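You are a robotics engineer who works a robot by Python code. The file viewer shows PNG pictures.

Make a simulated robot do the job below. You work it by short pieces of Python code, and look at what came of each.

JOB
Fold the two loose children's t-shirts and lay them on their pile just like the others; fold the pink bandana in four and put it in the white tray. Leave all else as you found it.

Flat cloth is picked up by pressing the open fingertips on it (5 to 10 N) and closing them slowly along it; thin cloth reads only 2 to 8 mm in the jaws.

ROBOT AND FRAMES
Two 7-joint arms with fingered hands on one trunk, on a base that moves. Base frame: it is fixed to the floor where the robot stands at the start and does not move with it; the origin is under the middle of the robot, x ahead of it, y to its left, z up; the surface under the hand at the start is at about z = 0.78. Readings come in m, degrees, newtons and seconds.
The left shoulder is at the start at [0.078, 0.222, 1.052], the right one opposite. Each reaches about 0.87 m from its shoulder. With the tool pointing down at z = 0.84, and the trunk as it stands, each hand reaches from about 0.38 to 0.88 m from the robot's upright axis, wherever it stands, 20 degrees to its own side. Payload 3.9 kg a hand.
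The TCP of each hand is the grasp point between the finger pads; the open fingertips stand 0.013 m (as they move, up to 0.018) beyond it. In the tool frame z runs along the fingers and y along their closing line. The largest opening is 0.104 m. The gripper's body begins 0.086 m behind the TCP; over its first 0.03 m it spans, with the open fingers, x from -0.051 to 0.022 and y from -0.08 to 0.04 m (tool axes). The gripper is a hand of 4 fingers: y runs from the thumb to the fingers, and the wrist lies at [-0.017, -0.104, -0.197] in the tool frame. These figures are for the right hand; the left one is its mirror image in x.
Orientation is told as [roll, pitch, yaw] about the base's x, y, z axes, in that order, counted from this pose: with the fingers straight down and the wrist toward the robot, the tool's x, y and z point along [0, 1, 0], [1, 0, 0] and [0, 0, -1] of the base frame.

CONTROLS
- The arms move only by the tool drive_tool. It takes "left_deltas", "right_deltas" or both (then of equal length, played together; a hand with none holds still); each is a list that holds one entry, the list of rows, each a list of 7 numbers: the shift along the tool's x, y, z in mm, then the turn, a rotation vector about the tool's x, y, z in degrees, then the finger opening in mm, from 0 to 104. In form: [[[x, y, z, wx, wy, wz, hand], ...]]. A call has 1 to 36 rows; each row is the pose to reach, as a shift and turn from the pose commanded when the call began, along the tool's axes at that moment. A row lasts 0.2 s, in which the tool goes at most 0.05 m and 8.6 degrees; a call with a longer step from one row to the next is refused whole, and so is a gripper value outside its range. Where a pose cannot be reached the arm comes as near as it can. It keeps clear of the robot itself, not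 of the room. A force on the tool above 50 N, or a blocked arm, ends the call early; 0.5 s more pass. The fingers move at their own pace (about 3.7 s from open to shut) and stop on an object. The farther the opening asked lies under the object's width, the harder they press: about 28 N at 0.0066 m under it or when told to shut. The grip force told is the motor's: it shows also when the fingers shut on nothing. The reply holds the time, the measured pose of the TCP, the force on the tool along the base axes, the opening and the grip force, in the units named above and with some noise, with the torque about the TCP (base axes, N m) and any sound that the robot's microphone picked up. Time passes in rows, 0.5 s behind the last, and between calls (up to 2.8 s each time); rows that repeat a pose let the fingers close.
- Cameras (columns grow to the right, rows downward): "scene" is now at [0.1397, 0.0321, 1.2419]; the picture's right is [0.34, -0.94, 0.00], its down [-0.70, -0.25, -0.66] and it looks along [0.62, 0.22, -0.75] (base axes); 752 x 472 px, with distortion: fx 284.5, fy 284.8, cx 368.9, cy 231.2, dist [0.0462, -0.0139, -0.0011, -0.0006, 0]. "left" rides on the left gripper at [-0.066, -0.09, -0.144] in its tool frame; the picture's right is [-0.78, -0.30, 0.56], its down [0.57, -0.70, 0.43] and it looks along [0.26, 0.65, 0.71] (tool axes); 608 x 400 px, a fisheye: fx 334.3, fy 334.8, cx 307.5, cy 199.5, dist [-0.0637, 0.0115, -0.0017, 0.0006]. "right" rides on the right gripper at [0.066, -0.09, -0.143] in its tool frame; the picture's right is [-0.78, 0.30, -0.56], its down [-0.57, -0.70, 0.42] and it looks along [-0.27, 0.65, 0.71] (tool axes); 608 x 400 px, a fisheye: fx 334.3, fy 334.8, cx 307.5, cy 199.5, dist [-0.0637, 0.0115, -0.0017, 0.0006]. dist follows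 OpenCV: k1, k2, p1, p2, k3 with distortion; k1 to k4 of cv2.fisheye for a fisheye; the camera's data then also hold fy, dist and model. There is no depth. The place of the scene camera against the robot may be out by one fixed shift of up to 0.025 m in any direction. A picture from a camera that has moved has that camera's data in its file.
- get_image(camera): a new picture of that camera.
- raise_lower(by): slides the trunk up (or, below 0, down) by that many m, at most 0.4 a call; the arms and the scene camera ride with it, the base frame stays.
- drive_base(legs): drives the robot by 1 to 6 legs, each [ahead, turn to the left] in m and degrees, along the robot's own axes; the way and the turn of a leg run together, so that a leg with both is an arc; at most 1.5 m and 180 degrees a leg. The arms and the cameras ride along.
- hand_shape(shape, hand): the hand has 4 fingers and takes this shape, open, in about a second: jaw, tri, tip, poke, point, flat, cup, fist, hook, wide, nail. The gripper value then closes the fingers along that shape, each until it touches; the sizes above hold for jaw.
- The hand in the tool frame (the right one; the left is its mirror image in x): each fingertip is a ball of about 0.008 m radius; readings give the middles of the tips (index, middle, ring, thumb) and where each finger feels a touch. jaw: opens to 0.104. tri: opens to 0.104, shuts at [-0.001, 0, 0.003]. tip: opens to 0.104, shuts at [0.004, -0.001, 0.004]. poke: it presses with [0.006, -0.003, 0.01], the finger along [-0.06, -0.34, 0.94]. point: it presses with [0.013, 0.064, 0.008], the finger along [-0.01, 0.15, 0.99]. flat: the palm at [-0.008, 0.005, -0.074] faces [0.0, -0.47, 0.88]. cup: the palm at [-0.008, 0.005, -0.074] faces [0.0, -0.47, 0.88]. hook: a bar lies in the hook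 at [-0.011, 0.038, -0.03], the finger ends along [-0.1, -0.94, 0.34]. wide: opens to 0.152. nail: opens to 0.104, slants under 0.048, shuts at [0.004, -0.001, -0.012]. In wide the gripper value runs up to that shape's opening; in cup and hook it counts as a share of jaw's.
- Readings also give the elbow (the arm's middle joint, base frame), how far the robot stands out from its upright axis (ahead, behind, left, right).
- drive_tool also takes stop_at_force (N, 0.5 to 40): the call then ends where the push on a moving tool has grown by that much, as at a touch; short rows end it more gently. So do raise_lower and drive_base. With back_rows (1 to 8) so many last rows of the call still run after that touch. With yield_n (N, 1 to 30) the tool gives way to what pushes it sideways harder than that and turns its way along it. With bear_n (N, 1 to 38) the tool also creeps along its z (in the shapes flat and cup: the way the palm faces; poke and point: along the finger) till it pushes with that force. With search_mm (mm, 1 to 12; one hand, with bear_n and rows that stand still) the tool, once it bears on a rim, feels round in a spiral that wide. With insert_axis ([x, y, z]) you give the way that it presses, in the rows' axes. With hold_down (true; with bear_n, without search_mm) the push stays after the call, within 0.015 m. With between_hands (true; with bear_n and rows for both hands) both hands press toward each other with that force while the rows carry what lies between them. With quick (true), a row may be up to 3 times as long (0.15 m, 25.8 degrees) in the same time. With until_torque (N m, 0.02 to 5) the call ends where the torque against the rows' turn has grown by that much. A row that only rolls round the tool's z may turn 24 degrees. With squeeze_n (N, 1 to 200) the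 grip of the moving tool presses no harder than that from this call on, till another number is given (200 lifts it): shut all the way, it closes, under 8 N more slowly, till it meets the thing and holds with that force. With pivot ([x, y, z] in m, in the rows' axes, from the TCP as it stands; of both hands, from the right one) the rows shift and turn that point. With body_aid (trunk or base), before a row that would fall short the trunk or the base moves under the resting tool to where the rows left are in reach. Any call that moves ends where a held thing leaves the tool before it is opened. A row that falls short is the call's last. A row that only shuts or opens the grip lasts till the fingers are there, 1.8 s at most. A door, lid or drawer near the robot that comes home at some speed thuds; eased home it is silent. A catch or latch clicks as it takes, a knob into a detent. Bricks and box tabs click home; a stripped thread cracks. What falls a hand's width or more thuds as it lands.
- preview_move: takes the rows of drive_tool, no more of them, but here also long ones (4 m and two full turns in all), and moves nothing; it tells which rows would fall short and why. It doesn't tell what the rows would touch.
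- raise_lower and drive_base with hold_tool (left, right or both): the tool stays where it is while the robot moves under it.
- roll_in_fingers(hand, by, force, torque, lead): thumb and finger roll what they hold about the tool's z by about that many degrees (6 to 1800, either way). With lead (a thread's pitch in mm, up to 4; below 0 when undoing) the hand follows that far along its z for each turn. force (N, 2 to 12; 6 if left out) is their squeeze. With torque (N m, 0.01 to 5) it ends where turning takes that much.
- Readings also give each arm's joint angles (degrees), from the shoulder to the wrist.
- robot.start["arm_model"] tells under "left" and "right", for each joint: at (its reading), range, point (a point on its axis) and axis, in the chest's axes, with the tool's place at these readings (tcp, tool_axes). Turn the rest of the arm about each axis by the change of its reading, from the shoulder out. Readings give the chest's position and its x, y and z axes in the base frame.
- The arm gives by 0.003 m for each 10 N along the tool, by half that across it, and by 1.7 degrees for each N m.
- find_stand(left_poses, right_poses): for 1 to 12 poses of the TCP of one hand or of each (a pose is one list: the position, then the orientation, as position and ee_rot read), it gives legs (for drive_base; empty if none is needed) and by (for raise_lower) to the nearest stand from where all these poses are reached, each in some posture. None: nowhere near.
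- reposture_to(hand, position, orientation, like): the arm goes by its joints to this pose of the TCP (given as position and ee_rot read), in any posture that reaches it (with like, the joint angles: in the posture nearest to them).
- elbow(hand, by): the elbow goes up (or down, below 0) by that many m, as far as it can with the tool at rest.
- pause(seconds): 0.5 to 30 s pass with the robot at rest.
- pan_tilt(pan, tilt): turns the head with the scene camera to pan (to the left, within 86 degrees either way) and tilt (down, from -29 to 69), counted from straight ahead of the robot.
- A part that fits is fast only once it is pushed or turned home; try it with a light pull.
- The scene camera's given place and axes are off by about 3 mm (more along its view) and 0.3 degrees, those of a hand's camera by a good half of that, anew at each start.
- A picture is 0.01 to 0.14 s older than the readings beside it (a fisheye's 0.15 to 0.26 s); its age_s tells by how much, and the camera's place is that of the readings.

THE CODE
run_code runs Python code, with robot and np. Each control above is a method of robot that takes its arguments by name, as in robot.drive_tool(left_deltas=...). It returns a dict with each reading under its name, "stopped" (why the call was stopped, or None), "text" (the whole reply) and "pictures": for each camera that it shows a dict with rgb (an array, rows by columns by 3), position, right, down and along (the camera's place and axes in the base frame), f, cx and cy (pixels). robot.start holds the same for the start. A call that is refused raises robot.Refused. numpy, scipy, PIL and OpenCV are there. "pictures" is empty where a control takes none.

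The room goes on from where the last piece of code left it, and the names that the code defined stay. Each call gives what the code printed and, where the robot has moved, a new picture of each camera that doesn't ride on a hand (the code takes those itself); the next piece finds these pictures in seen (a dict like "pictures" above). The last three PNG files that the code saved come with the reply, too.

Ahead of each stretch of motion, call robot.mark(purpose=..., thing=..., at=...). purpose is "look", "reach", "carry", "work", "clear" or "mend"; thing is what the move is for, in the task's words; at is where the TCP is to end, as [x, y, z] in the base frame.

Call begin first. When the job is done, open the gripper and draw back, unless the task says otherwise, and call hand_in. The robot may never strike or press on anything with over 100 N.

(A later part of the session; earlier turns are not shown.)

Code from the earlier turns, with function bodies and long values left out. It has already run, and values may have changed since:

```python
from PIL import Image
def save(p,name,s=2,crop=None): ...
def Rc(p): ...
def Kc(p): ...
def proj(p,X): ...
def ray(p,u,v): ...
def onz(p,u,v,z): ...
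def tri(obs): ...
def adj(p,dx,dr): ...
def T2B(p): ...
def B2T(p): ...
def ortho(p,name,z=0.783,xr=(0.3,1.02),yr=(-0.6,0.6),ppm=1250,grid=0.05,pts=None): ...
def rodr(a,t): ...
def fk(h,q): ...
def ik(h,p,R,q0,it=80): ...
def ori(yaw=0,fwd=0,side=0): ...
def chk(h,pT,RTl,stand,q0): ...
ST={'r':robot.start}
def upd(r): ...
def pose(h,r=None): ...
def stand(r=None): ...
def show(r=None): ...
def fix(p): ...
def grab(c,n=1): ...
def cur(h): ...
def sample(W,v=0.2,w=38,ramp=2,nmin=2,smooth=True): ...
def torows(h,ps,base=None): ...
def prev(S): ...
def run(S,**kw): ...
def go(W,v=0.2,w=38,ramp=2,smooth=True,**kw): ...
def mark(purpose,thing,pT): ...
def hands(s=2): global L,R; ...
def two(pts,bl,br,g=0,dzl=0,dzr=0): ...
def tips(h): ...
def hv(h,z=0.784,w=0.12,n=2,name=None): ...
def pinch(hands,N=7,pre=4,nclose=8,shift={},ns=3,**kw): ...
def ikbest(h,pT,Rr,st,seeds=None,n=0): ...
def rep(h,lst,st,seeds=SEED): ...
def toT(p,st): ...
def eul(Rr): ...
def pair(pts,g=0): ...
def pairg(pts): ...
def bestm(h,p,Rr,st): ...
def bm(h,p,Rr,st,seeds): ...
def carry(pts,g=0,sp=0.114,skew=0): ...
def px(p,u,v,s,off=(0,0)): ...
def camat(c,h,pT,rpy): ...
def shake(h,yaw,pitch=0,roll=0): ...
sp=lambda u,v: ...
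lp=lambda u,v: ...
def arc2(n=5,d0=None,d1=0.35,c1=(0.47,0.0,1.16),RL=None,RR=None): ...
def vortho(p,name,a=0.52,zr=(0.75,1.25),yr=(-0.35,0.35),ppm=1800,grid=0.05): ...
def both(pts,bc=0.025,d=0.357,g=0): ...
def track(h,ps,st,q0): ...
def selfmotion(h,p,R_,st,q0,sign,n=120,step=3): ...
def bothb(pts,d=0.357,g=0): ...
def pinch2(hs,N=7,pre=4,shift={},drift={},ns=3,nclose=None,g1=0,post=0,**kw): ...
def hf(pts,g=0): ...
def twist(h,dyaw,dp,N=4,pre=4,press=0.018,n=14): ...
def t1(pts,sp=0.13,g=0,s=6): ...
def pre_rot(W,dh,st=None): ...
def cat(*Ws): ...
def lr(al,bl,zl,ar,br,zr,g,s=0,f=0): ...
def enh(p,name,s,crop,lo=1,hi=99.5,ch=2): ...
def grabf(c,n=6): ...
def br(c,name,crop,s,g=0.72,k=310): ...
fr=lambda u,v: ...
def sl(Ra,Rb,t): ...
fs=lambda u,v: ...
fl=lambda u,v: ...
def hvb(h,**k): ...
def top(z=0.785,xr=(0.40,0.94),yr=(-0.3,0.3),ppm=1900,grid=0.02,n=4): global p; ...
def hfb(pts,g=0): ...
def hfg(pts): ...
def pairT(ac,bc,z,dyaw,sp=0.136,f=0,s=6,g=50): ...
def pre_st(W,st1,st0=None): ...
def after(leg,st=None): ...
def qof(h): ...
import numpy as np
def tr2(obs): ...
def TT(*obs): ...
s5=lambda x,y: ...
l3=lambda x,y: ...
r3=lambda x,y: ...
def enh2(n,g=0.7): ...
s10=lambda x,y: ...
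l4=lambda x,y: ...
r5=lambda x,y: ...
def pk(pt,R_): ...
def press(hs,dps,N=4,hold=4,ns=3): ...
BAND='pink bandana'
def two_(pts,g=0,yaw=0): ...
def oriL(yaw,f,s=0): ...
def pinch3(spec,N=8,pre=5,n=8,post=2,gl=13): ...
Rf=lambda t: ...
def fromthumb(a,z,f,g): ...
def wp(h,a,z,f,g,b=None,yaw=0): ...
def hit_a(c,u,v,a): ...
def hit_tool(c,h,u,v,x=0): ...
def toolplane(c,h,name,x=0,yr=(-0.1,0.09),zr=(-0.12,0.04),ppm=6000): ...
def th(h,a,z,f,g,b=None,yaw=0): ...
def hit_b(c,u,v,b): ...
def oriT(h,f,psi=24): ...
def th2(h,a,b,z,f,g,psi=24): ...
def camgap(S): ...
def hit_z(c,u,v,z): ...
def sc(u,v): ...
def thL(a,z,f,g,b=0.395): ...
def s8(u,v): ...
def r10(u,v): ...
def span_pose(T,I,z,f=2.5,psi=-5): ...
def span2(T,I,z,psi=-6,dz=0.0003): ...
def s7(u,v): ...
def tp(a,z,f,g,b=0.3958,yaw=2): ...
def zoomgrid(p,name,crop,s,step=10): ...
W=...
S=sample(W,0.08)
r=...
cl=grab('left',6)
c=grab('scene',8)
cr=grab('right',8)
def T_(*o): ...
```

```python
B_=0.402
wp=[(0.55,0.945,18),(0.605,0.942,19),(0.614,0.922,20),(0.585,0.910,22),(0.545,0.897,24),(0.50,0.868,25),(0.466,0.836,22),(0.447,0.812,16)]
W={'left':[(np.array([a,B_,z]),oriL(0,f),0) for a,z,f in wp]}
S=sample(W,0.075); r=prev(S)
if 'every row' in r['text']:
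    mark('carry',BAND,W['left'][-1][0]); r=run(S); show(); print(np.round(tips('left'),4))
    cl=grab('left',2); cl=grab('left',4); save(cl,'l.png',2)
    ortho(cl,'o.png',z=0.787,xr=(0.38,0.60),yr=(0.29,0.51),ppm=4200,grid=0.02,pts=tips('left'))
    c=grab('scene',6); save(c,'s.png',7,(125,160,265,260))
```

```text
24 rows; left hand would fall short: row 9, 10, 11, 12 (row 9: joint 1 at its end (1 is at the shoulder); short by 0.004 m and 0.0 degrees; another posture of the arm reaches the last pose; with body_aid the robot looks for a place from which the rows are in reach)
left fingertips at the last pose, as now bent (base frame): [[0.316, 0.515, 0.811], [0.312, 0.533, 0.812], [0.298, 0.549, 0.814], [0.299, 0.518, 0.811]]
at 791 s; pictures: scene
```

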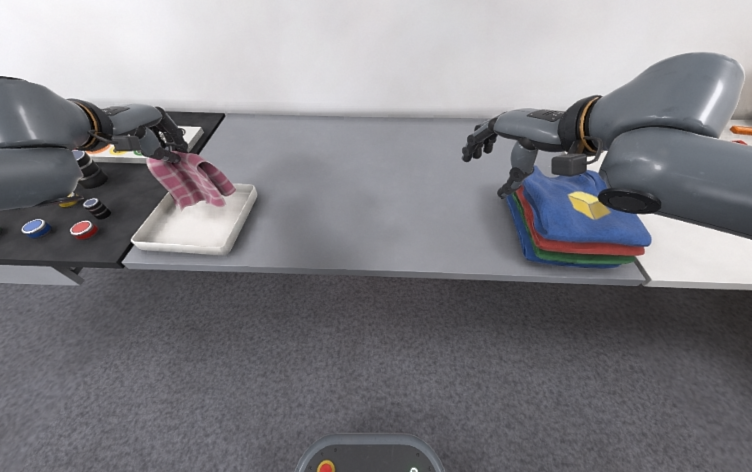

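```python
def mk(wp): return sample({'left':[(np.array([a,B_,z]),oriL(0,f),0) for a,z,f in wp]},0.075)
c1=[(0.55,0.945,23),(0.605,0.942,28),(0.614,0.922,30),(0.585,0.910,30),(0.545,0.897,29),(0.50,0.868,27),(0.466,0.836,22),(0.447,0.812,16)]
c2=[(0.55,0.945,18),(0.597,0.942,19),(0.605,0.922,20),(0.58,0.910,22),(0.545,0.897,24),(0.50,0.868,25),(0.466,0.836,22),(0.447,0.812,16)]
c3=[(0.55,0.945,14),(0.605,0.942,12),(0.614,0.922,12),(0.585,0.910,15),(0.545,0.897,20),(0.50,0.868,24),(0.466,0.836,22),(0.447,0.812,16)]
for cc in (c1,c2,c3): prev(mk(cc))
```

```text
24 rows; left hand would fall short: row 8, 9, 10, 11 (row 8: joint 1, 7 at its end (1 is at the shoulder); short by 0.01 m and 1.0 degrees; another posture of the arm reaches the last pose; with body_aid the robot looks for a place from which the rows are in reach)
left fingertips at the last pose, as now bent (base frame): [[0.316, 0.515, 0.811], [0.312, 0.533, 0.812], [0.298, 0.549, 0.814], [0.299, 0.518, 0.811]]
23 rows; left hand would fall short: row 9, 10 (row 9: joint 1 at its end (1 is at the shoulder); short by 0.004 m and 0.0 degrees; another posture of the arm reaches the last pose; with body_aid the robot looks for a place from which the rows are in reach)
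left fingertips at the last pose, as now bent (base frame): [[0.316, 0.515, 0.811], [0.312, 0.533, 0.812], [0.298, 0.549, 0.814], [0.299, 0.518, 0.811]]
24 rows; every row is in reach
left fingertips at the last pose, as now bent (base frame): [[0.316, 0.515, 0.811], [0.312, 0.533, 0.812], [0.298, 0.549, 0.814], [0.299, 0.518, 0.811]]
at 791 s; pictures: scene
```

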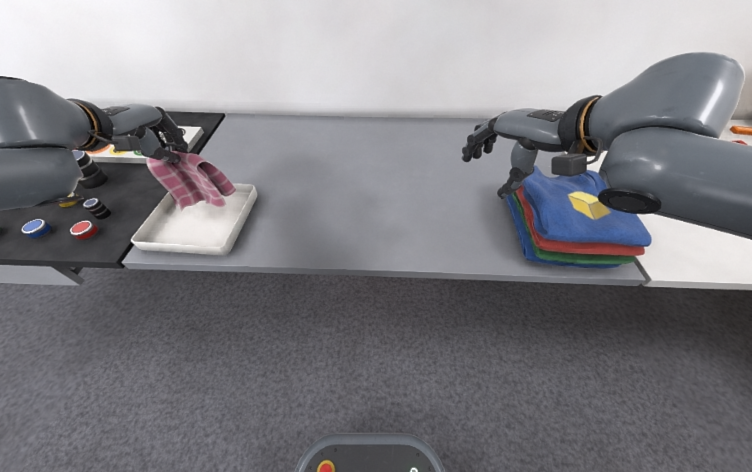

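```python
S=mk(c3)
mark('carry',BAND,[0.447,B_,0.812]); r=run(S); show(); print(np.round(tips('left'),4))
cl=grab('left',2); cl=grab('left',4); save(cl,'l.png',2)
ortho(cl,'o.png',z=0.787,xr=(0.38,0.60),yr=(0.29,0.51),ppm=4200,grid=0.02,pts=tips('left'))
c=grab('scene',6); save(c,'s.png',7,(125,160,265,260))
```

```text
t 795.9 stopped None stand [-0.077  0.001  2.1    1.084]
  left [0.447  0.4016 0.8117] rpy [ -0.1 -16.    0.1] F [ 0.6  0.8 -0.8] w 0.0042 gf 28.4 q [-55. 122.  14. 108. -35. -14. 150.]
  right [ 0.4513 -0.1716  0.9646] rpy [ -0.3 -13.6  29.8] F [-1.  -0.1  0.2] w 0.0678 gf 0.0 q [ 25.  97. -22. 140.  65. -42.  42.]
   left joints allow a turn about the tool's z of [0.0, -100.0]
[[0.458  0.3933 0.8108]
 [0.4596 0.4128 0.8116]
 [0.4519 0.4314 0.8124]
 [0.4426 0.402  0.8102]]
at 796 s; pictures: scene, l.png, o.png, s.png
```

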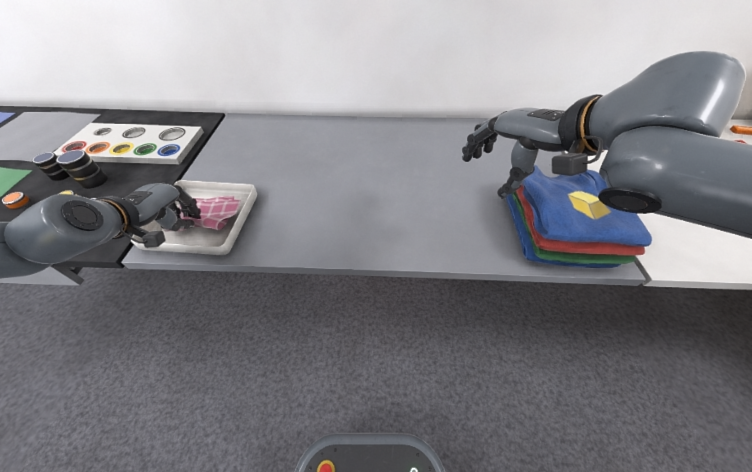

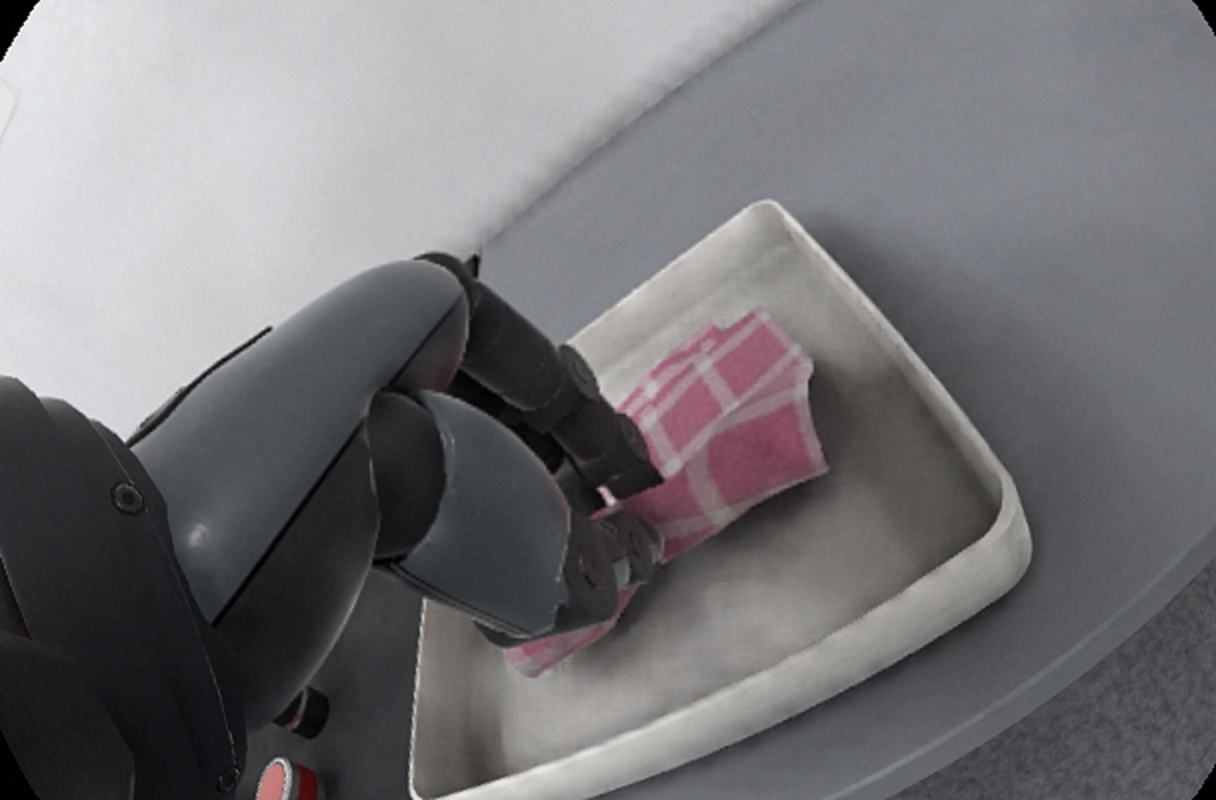

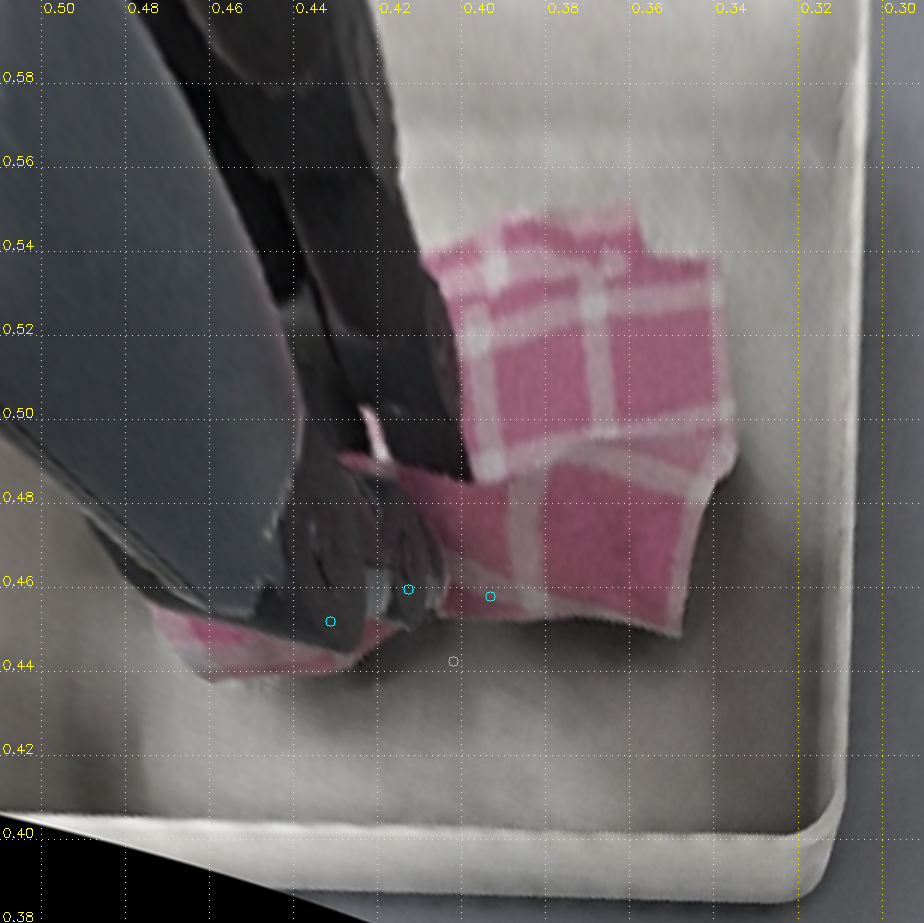

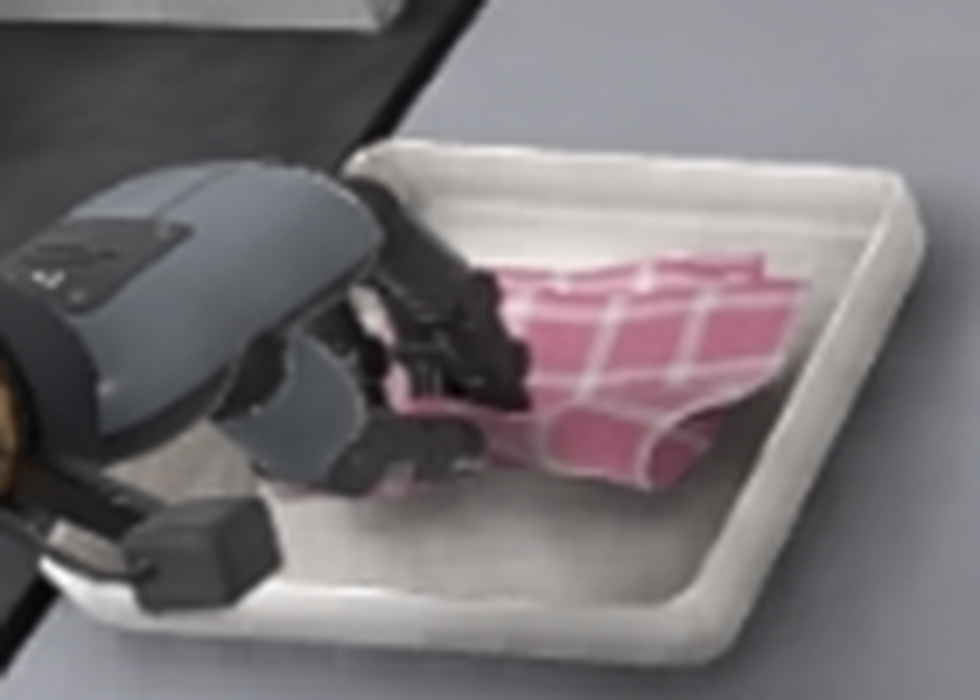

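```python
print('elbow',B2T(ST['r']['left_elbow']))
seq=[(0.4462,0.809,15,0),(0.445,0.8045,13,0),(0.444,0.800,11,0),(0.4435,0.798,9,0),(0.442,0.798,8,8),(0.4395,0.7982,7,13),(0.4375,0.7983,6,18),(0.436,0.7984,5,22),(0.436,0.7984,5,22)]
S={'left':[(np.array([a,B_,z]),oriL(0,f),g) for a,z,f,g in seq]}
r=prev(S)
if 'every row' in r['text']:
    mark('carry',BAND,S['left'][-1][0]); r=run(S); show(); print(np.round(tips('left'),4)); print('elbow',B2T(ST['r']['left_elbow']))
    cl=grab('left',2); cl=grab('left',4); save(cl,'l.png',2)
    ortho(cl,'o.png',z=0.787,xr=(0.38,0.60),yr=(0.29,0.51),ppm=4200,grid=0.02,pts=tips('left'))
    c=grab('scene',6); save(c,'s.png',7,(125,160,265,260))
```

```text
elbow [0.0393 0.4853 1.1962]
9 rows; every row is in reach
left fingertips at the last pose, as now bent (base frame): [[0.306, 0.512, 0.796], [0.301, 0.53, 0.796], [0.288, 0.546, 0.798], [0.289, 0.515, 0.799]]
t 797.9 stopped None stand [-0.077  0.001  2.1    1.084]
  left [0.436  0.4019 0.7987] rpy [ 0.1 -5.1  0. ] F [ 0.4  0.7 -0.8] w 0.0214 gf 0.1 q [-48. 132.   6. 106. -26.  -5. 150.]
  right [ 0.4512 -0.1712  0.9648] rpy [ -0.3 -13.6  29.8] F [-1.4 -0.2  0.2] w 0.0678 gf 0.0 q [ 25.  97. -22. 140.  65. -42.  42.]
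   left joints allow a turn about the tool's z of [10.0, -80.0]
[[0.4555 0.3936 0.7961]
 [0.454  0.4139 0.7961]
 [0.4551 0.4329 0.8004]
 [0.4163 0.4022 0.7935]]
elbow [0.0693 0.461  1.2239]
at 798 s; pictures: scene, l.png, o.png, s.png
```

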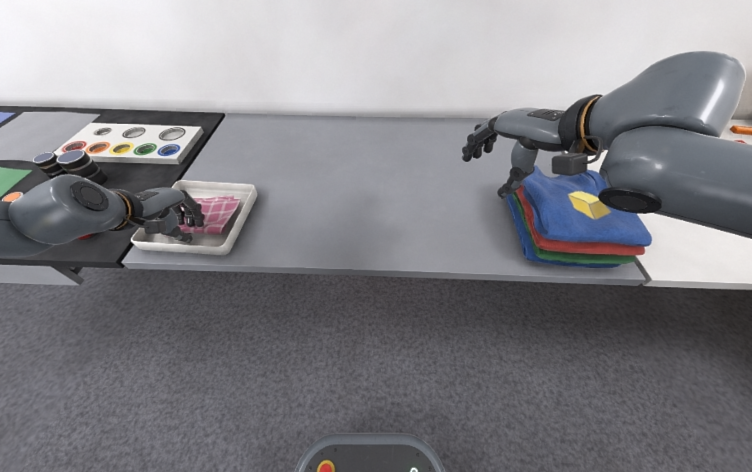

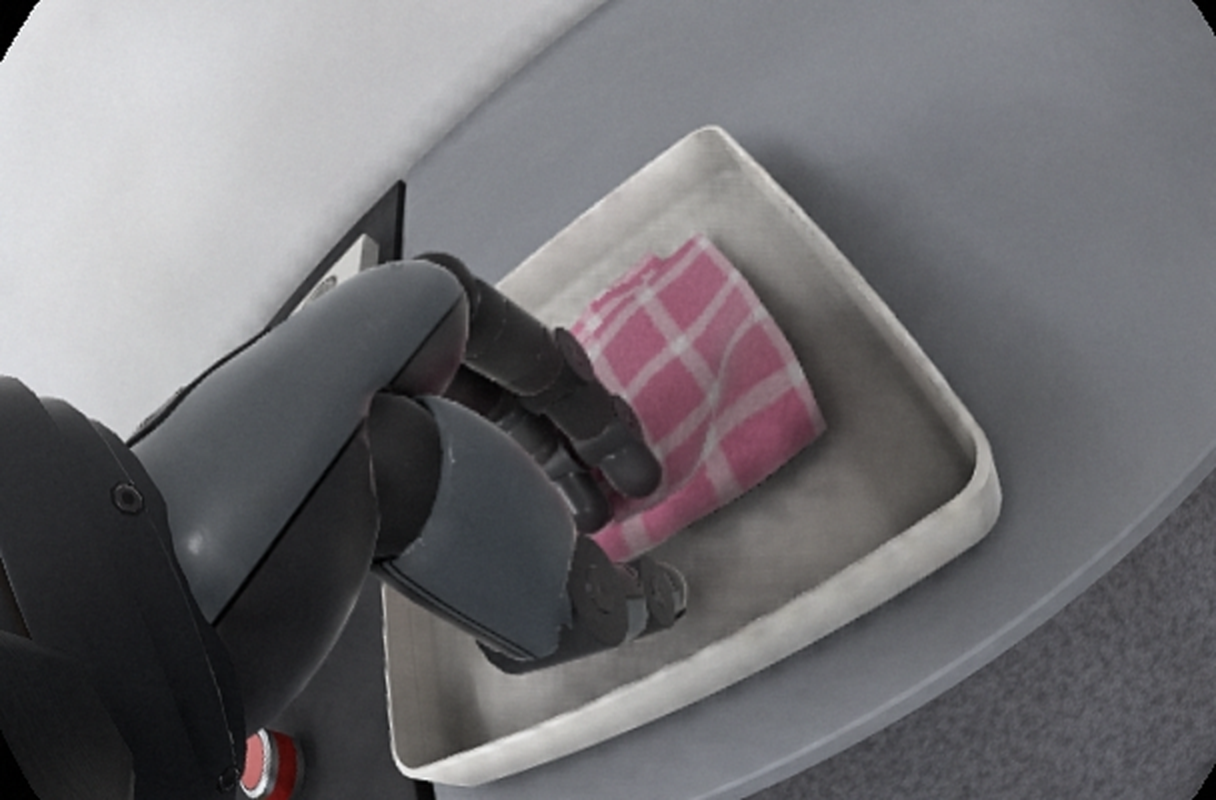

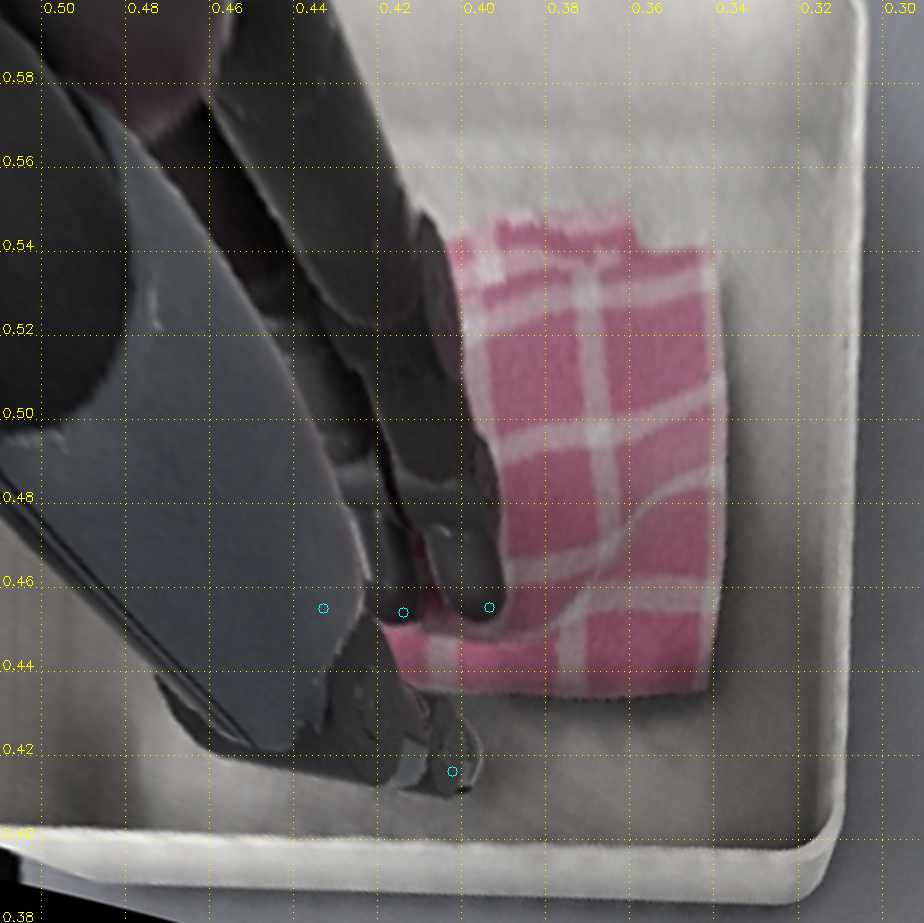

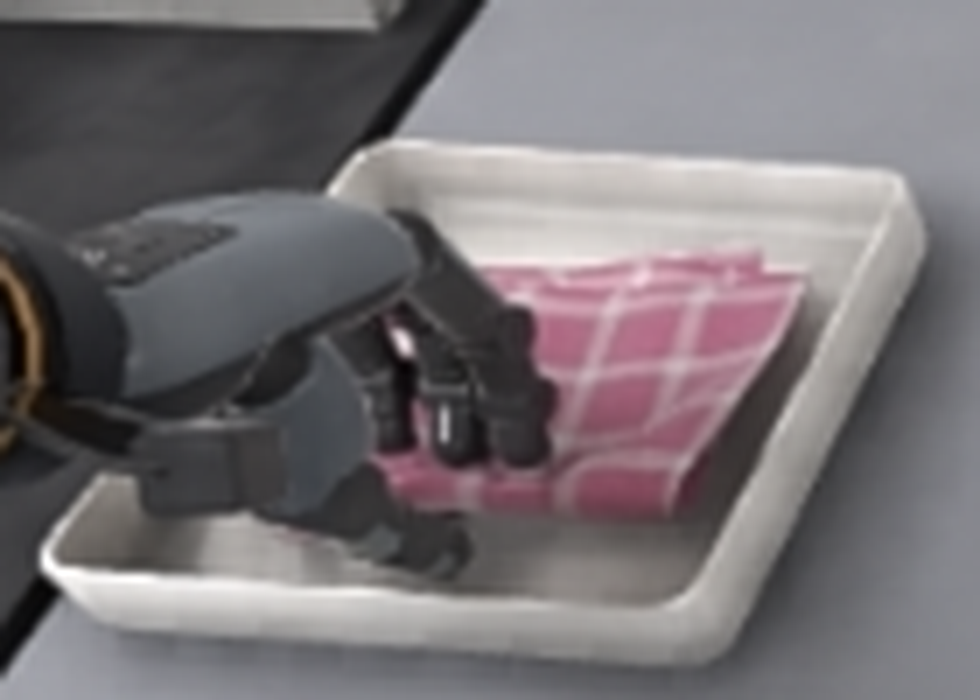

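```python
W={'left':[(np.array([0.4375,B_,0.816]),oriL(0,5),28),(np.array([0.43,0.412,0.85]),oriL(3,10),42),(np.array([0.415,0.43,0.895]),oriL(6,18),58)]}
S=sample(W,0.09); r=prev(S)
if 'every row' in r['text']:
    mark('clear',BAND,W['left'][-1][0]); r=run(S); show()
    cl=grab('left',2); cl=grab('left',6); save(cl,'l.png',2)
    ortho(cl,'o.png',z=0.787,xr=(0.38,0.60),yr=(0.29,0.51),ppm=4200,grid=0.02)
    c=grab('scene',6); save(c,'s.png',7,(125,160,265,260))
```

```text
8 rows; every row is in reach
left fingertips at the last pose, as now bent (base frame): [[0.285, 0.537, 0.897], [0.276, 0.554, 0.897], [0.268, 0.572, 0.901], [0.247, 0.529, 0.886]]
t 800.0 stopped None stand [-0.077  0.001  2.1    1.085]
  left [0.4157 0.43   0.895 ] rpy [ -0.3 -17.7   6. ] F [ 0.5  0.4 -0.3] w 0.0557 gf 0.0 q [ 11. 130. -48. 122. -31. -10. 151.]
  right [ 0.4513 -0.1714  0.9646] rpy [ -0.3 -13.6  29.8] F [-1.   0.   0.4] w 0.0678 gf 0.0 q [ 24.  97. -22. 140.  64. -42.  42.]
   left joints allow a turn about the tool's z of [0.0, -120.0]
at 800 s; pictures: scene, l.png, o.png, s.png
```

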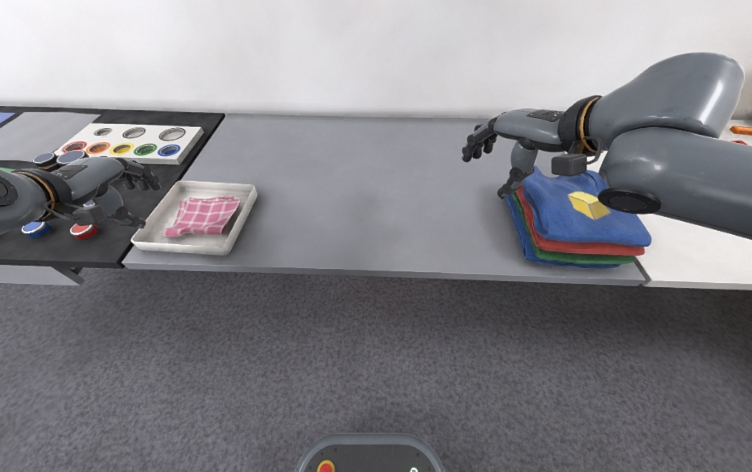

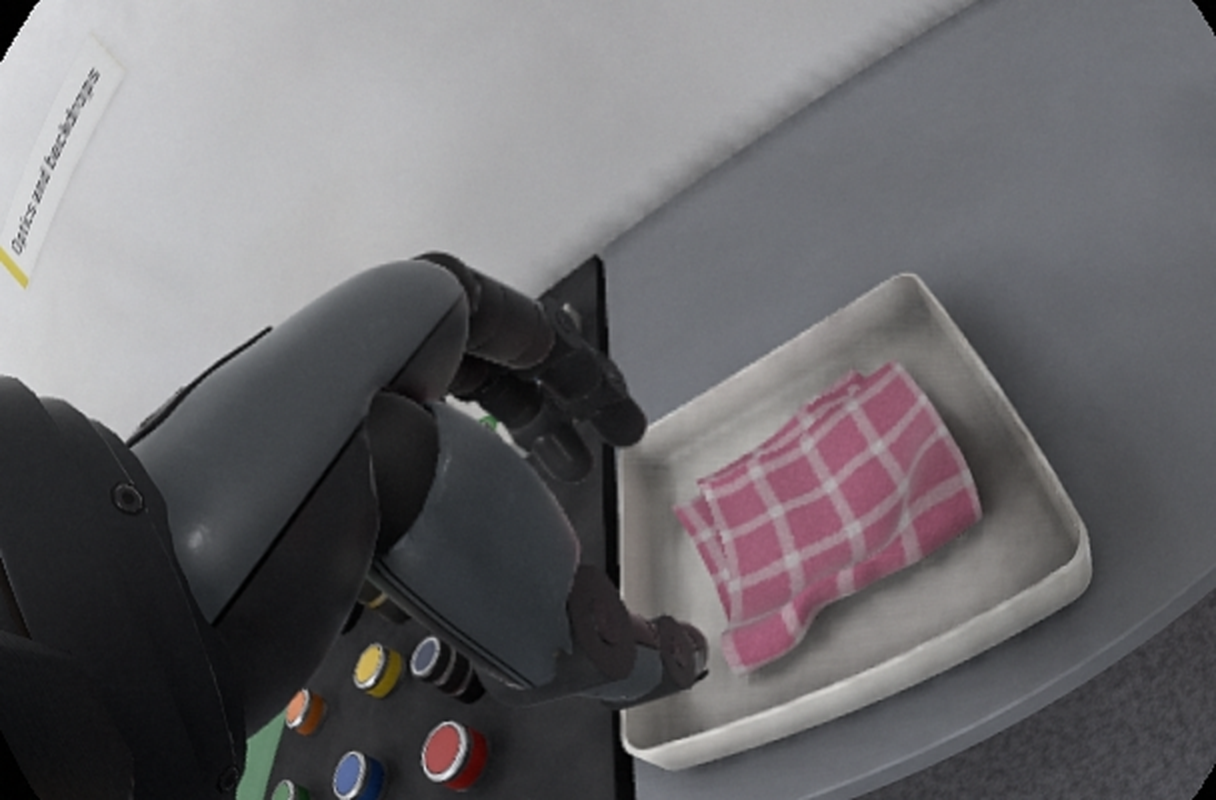

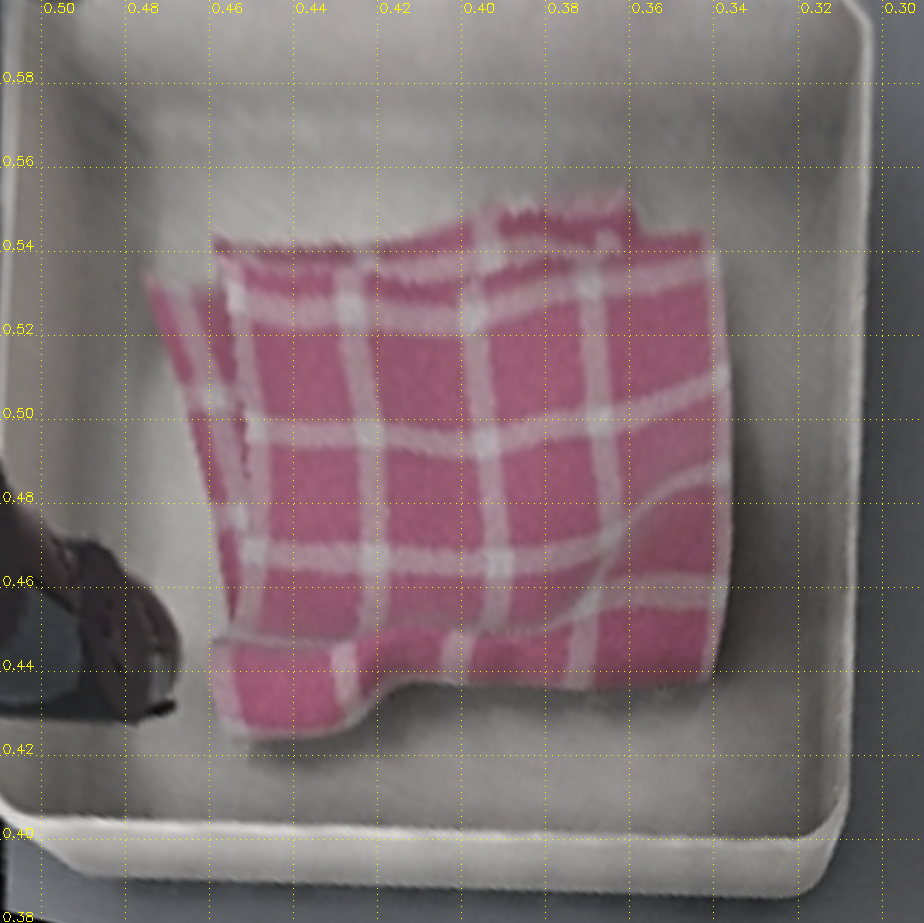

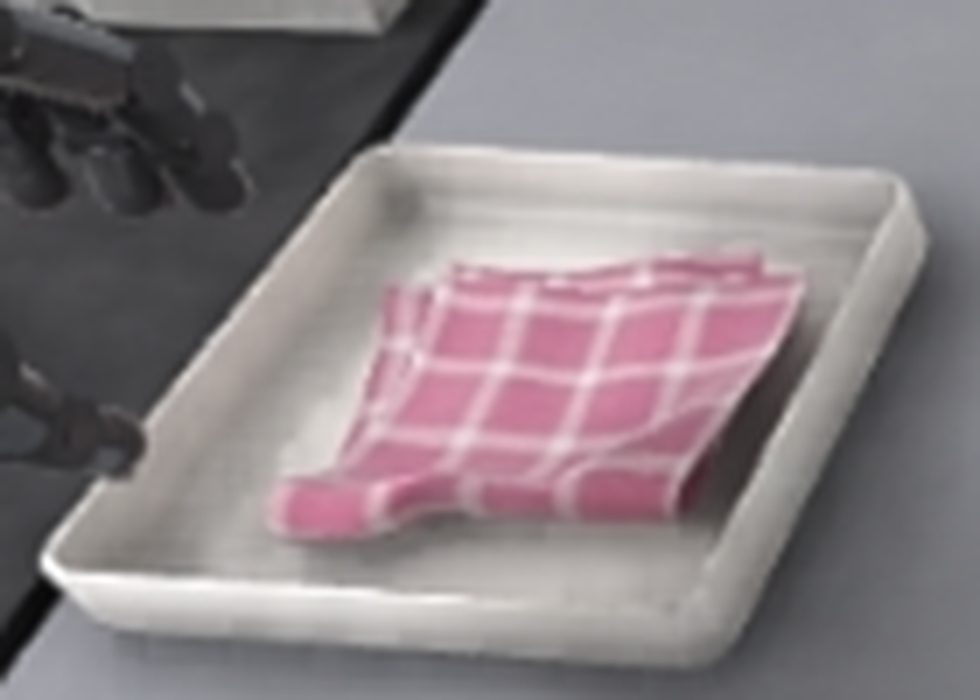

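```python
c=grab('scene',6); save(c,'s.png',6,(480,140,680,290))
save(c,'full.png',2)
st=robot.start['pictures']['scene']; Image.fromarray(st['rgb']).resize((1504,944),Image.LANCZOS).save('start.png')
```

```text
at 800 s; pictures: s.png, full.png, start.png
```

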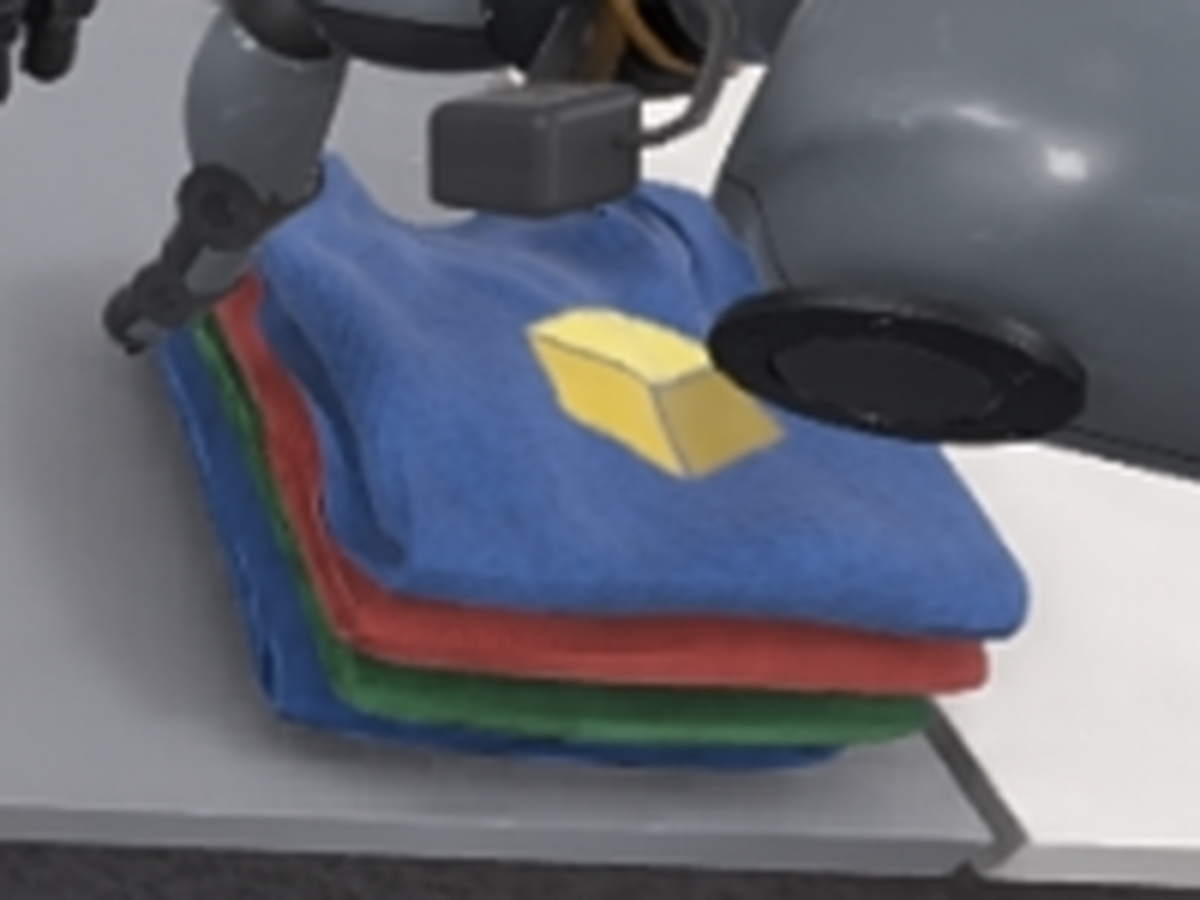

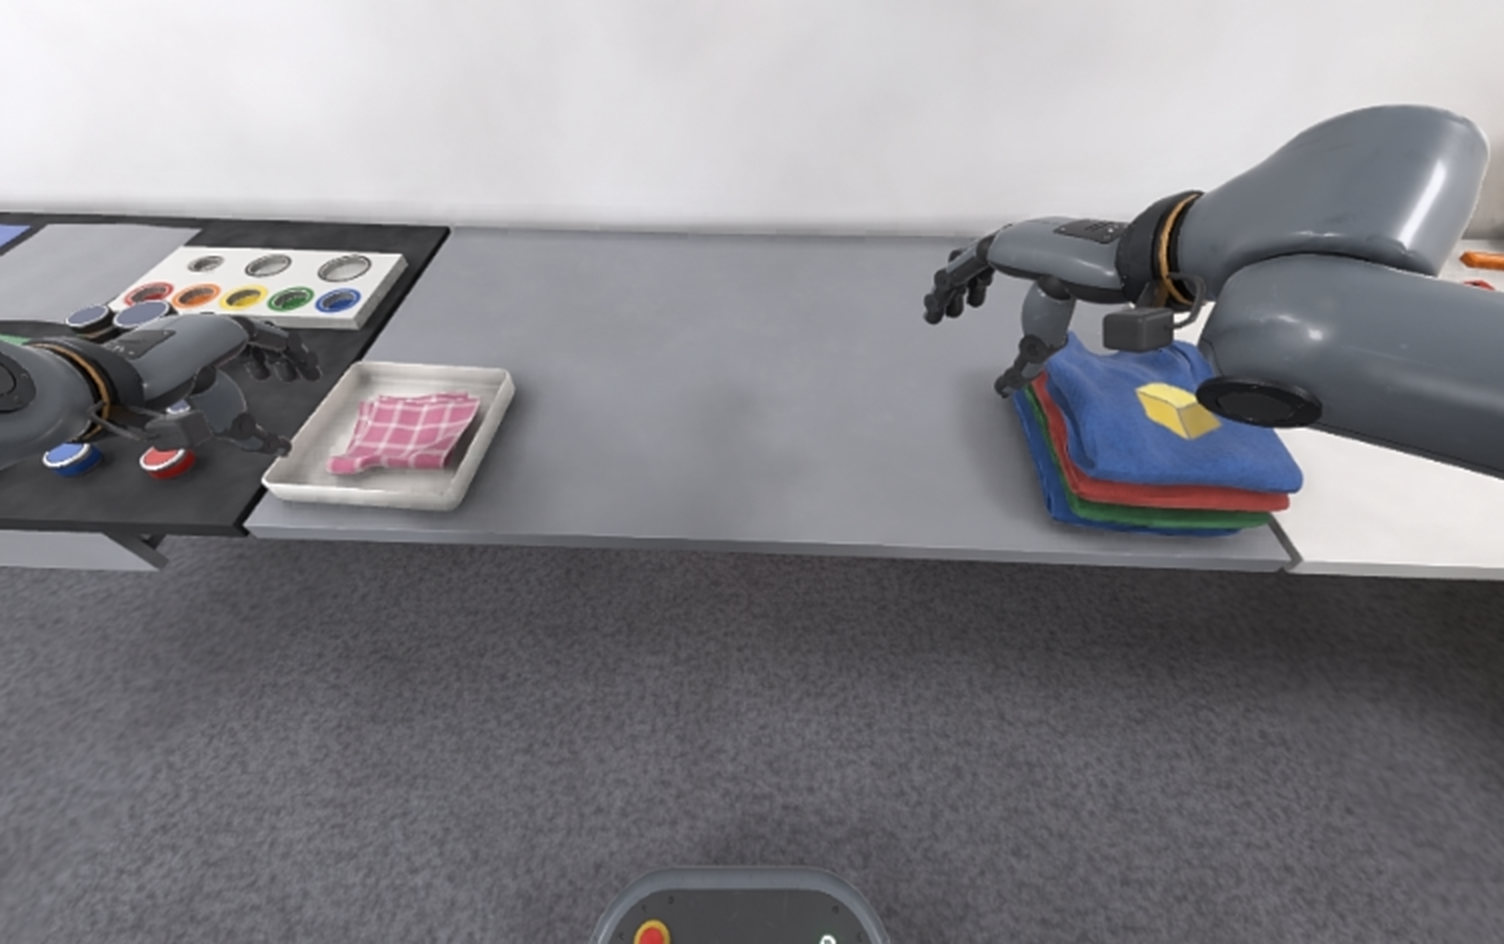

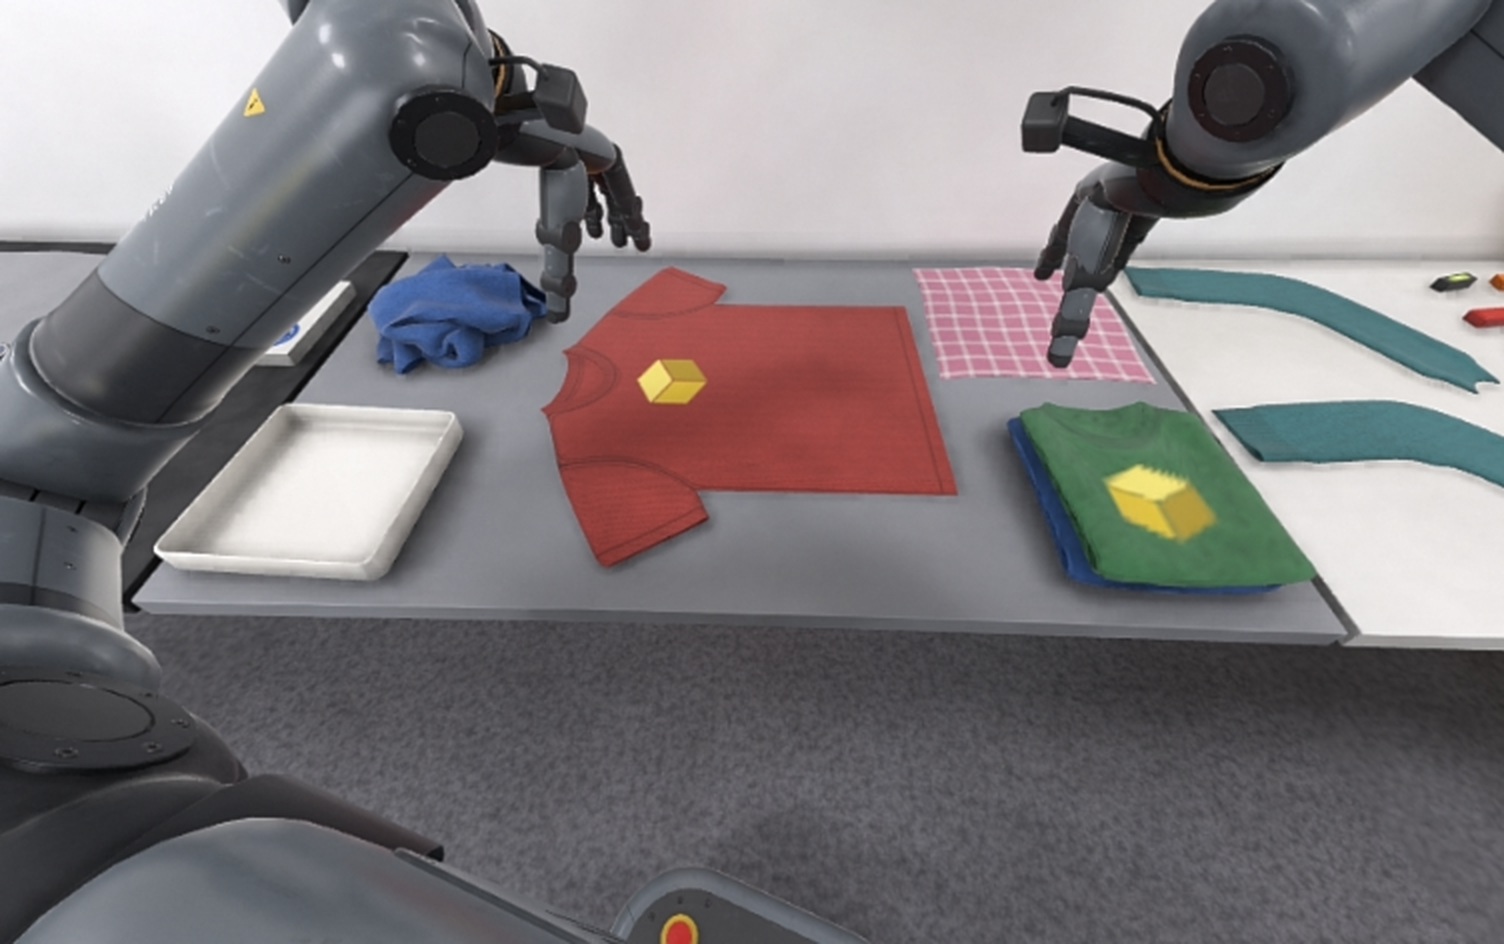

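```python
pl,Rl=pose('left'); pr,Rr_=pose('right')
W={'left':[(np.array([0.385,0.41,0.99]),oriL(4,24),95)],'right':[(np.array([0.41,-0.17,1.03]),Rr_,95)]}
S=sample(W,0.12); r=prev(S)
if 'every row' in r['text']:
    mark('clear',BAND,W['left'][-1][0]); r=run(S); show()
    c=grab('scene',6); save(c,'full.png',2); save(c,'s.png',7,(125,160,265,260))
    cl=grab('left',2); cl=grab('left',3); save(cl,'l.png',2)
```

```text
8 rows; right hand would fall short: row 7 (row 7: joint 2, 4 at its end (1 is at the shoulder); short by 0.005 m and 0.0 degrees; another posture of the arm reaches the last pose; with body_aid the robot looks for a place from which the rows are in reach)
left fingertips at the last pose, as now bent (base frame): [[0.277, 0.511, 1.001], [0.27, 0.531, 1.002], [0.26, 0.551, 1.005], [0.211, 0.496, 0.972]]
right fingertips at the last pose, as now bent (base frame): [[0.462, 0.002, 1.036], [0.477, -0.014, 1.036], [0.493, -0.029, 1.04], [0.415, -0.066, 1.017]]
at 800 s; pictures: scene
```

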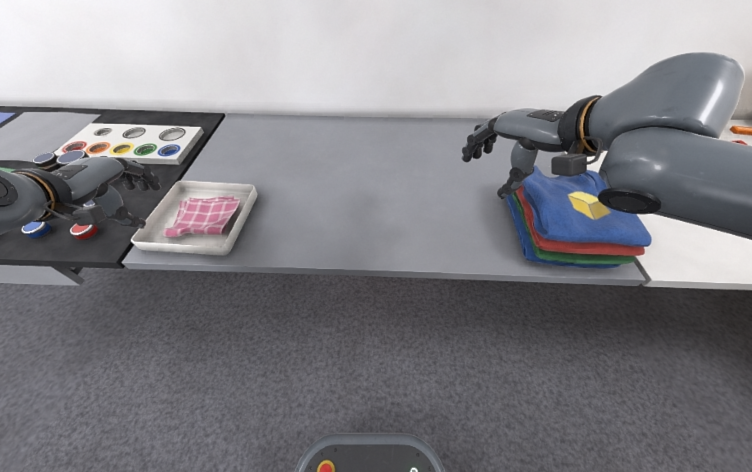

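```python
W={'left':[(np.array([0.385,0.41,0.99]),oriL(4,24),95)],'right':[(np.array([0.44,-0.17,1.02]),Rr_,95)]}
S=sample(W,0.12); r=prev(S)
if 'every row' in r['text'] and 'short' not in r['text']:
    mark('clear',BAND,W['left'][-1][0]); r=run(S); show()
    c=grab('scene',6); save(c,'full.png',2); save(c,'s.png',7,(125,160,265,260))
    cl=grab('left',2); cl=grab('left',3); save(cl,'l.png',2)
```

```text
8 rows; every row is in reach
left fingertips at the last pose, as now bent (base frame): [[0.277, 0.511, 1.001], [0.27, 0.531, 1.002], [0.26, 0.551, 1.005], [0.211, 0.496, 0.972]]
right fingertips at the last pose, as now bent (base frame): [[0.49, 0.011, 1.026], [0.506, -0.005, 1.026], [0.521, -0.02, 1.03], [0.443, -0.057, 1.007]]
t 802.1 stopped None stand [-0.077  0.001  2.1    1.085]
  left [0.3848 0.4102 0.9896] rpy [  0.3 -24.1   3.9] F [ 0.6  0.6 -0.8] w 0.096 gf 0.0 q [ 45. 142. -70. 134. -30.  -4. 147.]
  right [ 0.4405 -0.1702  1.0204] rpy [ -0.4 -13.5  29.9] F [-0.9 -0.5 -0.1] w 0.0931 gf 0.1 q [ 28. 104. -14. 141.  79. -43.  40.]
   left joints allow a turn about the tool's z of [360.0, -20.0]
   right joints allow a turn about the tool's z of [120.0, -210.0]
at 802 s; pictures: scene, full.png, s.png, l.png
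```

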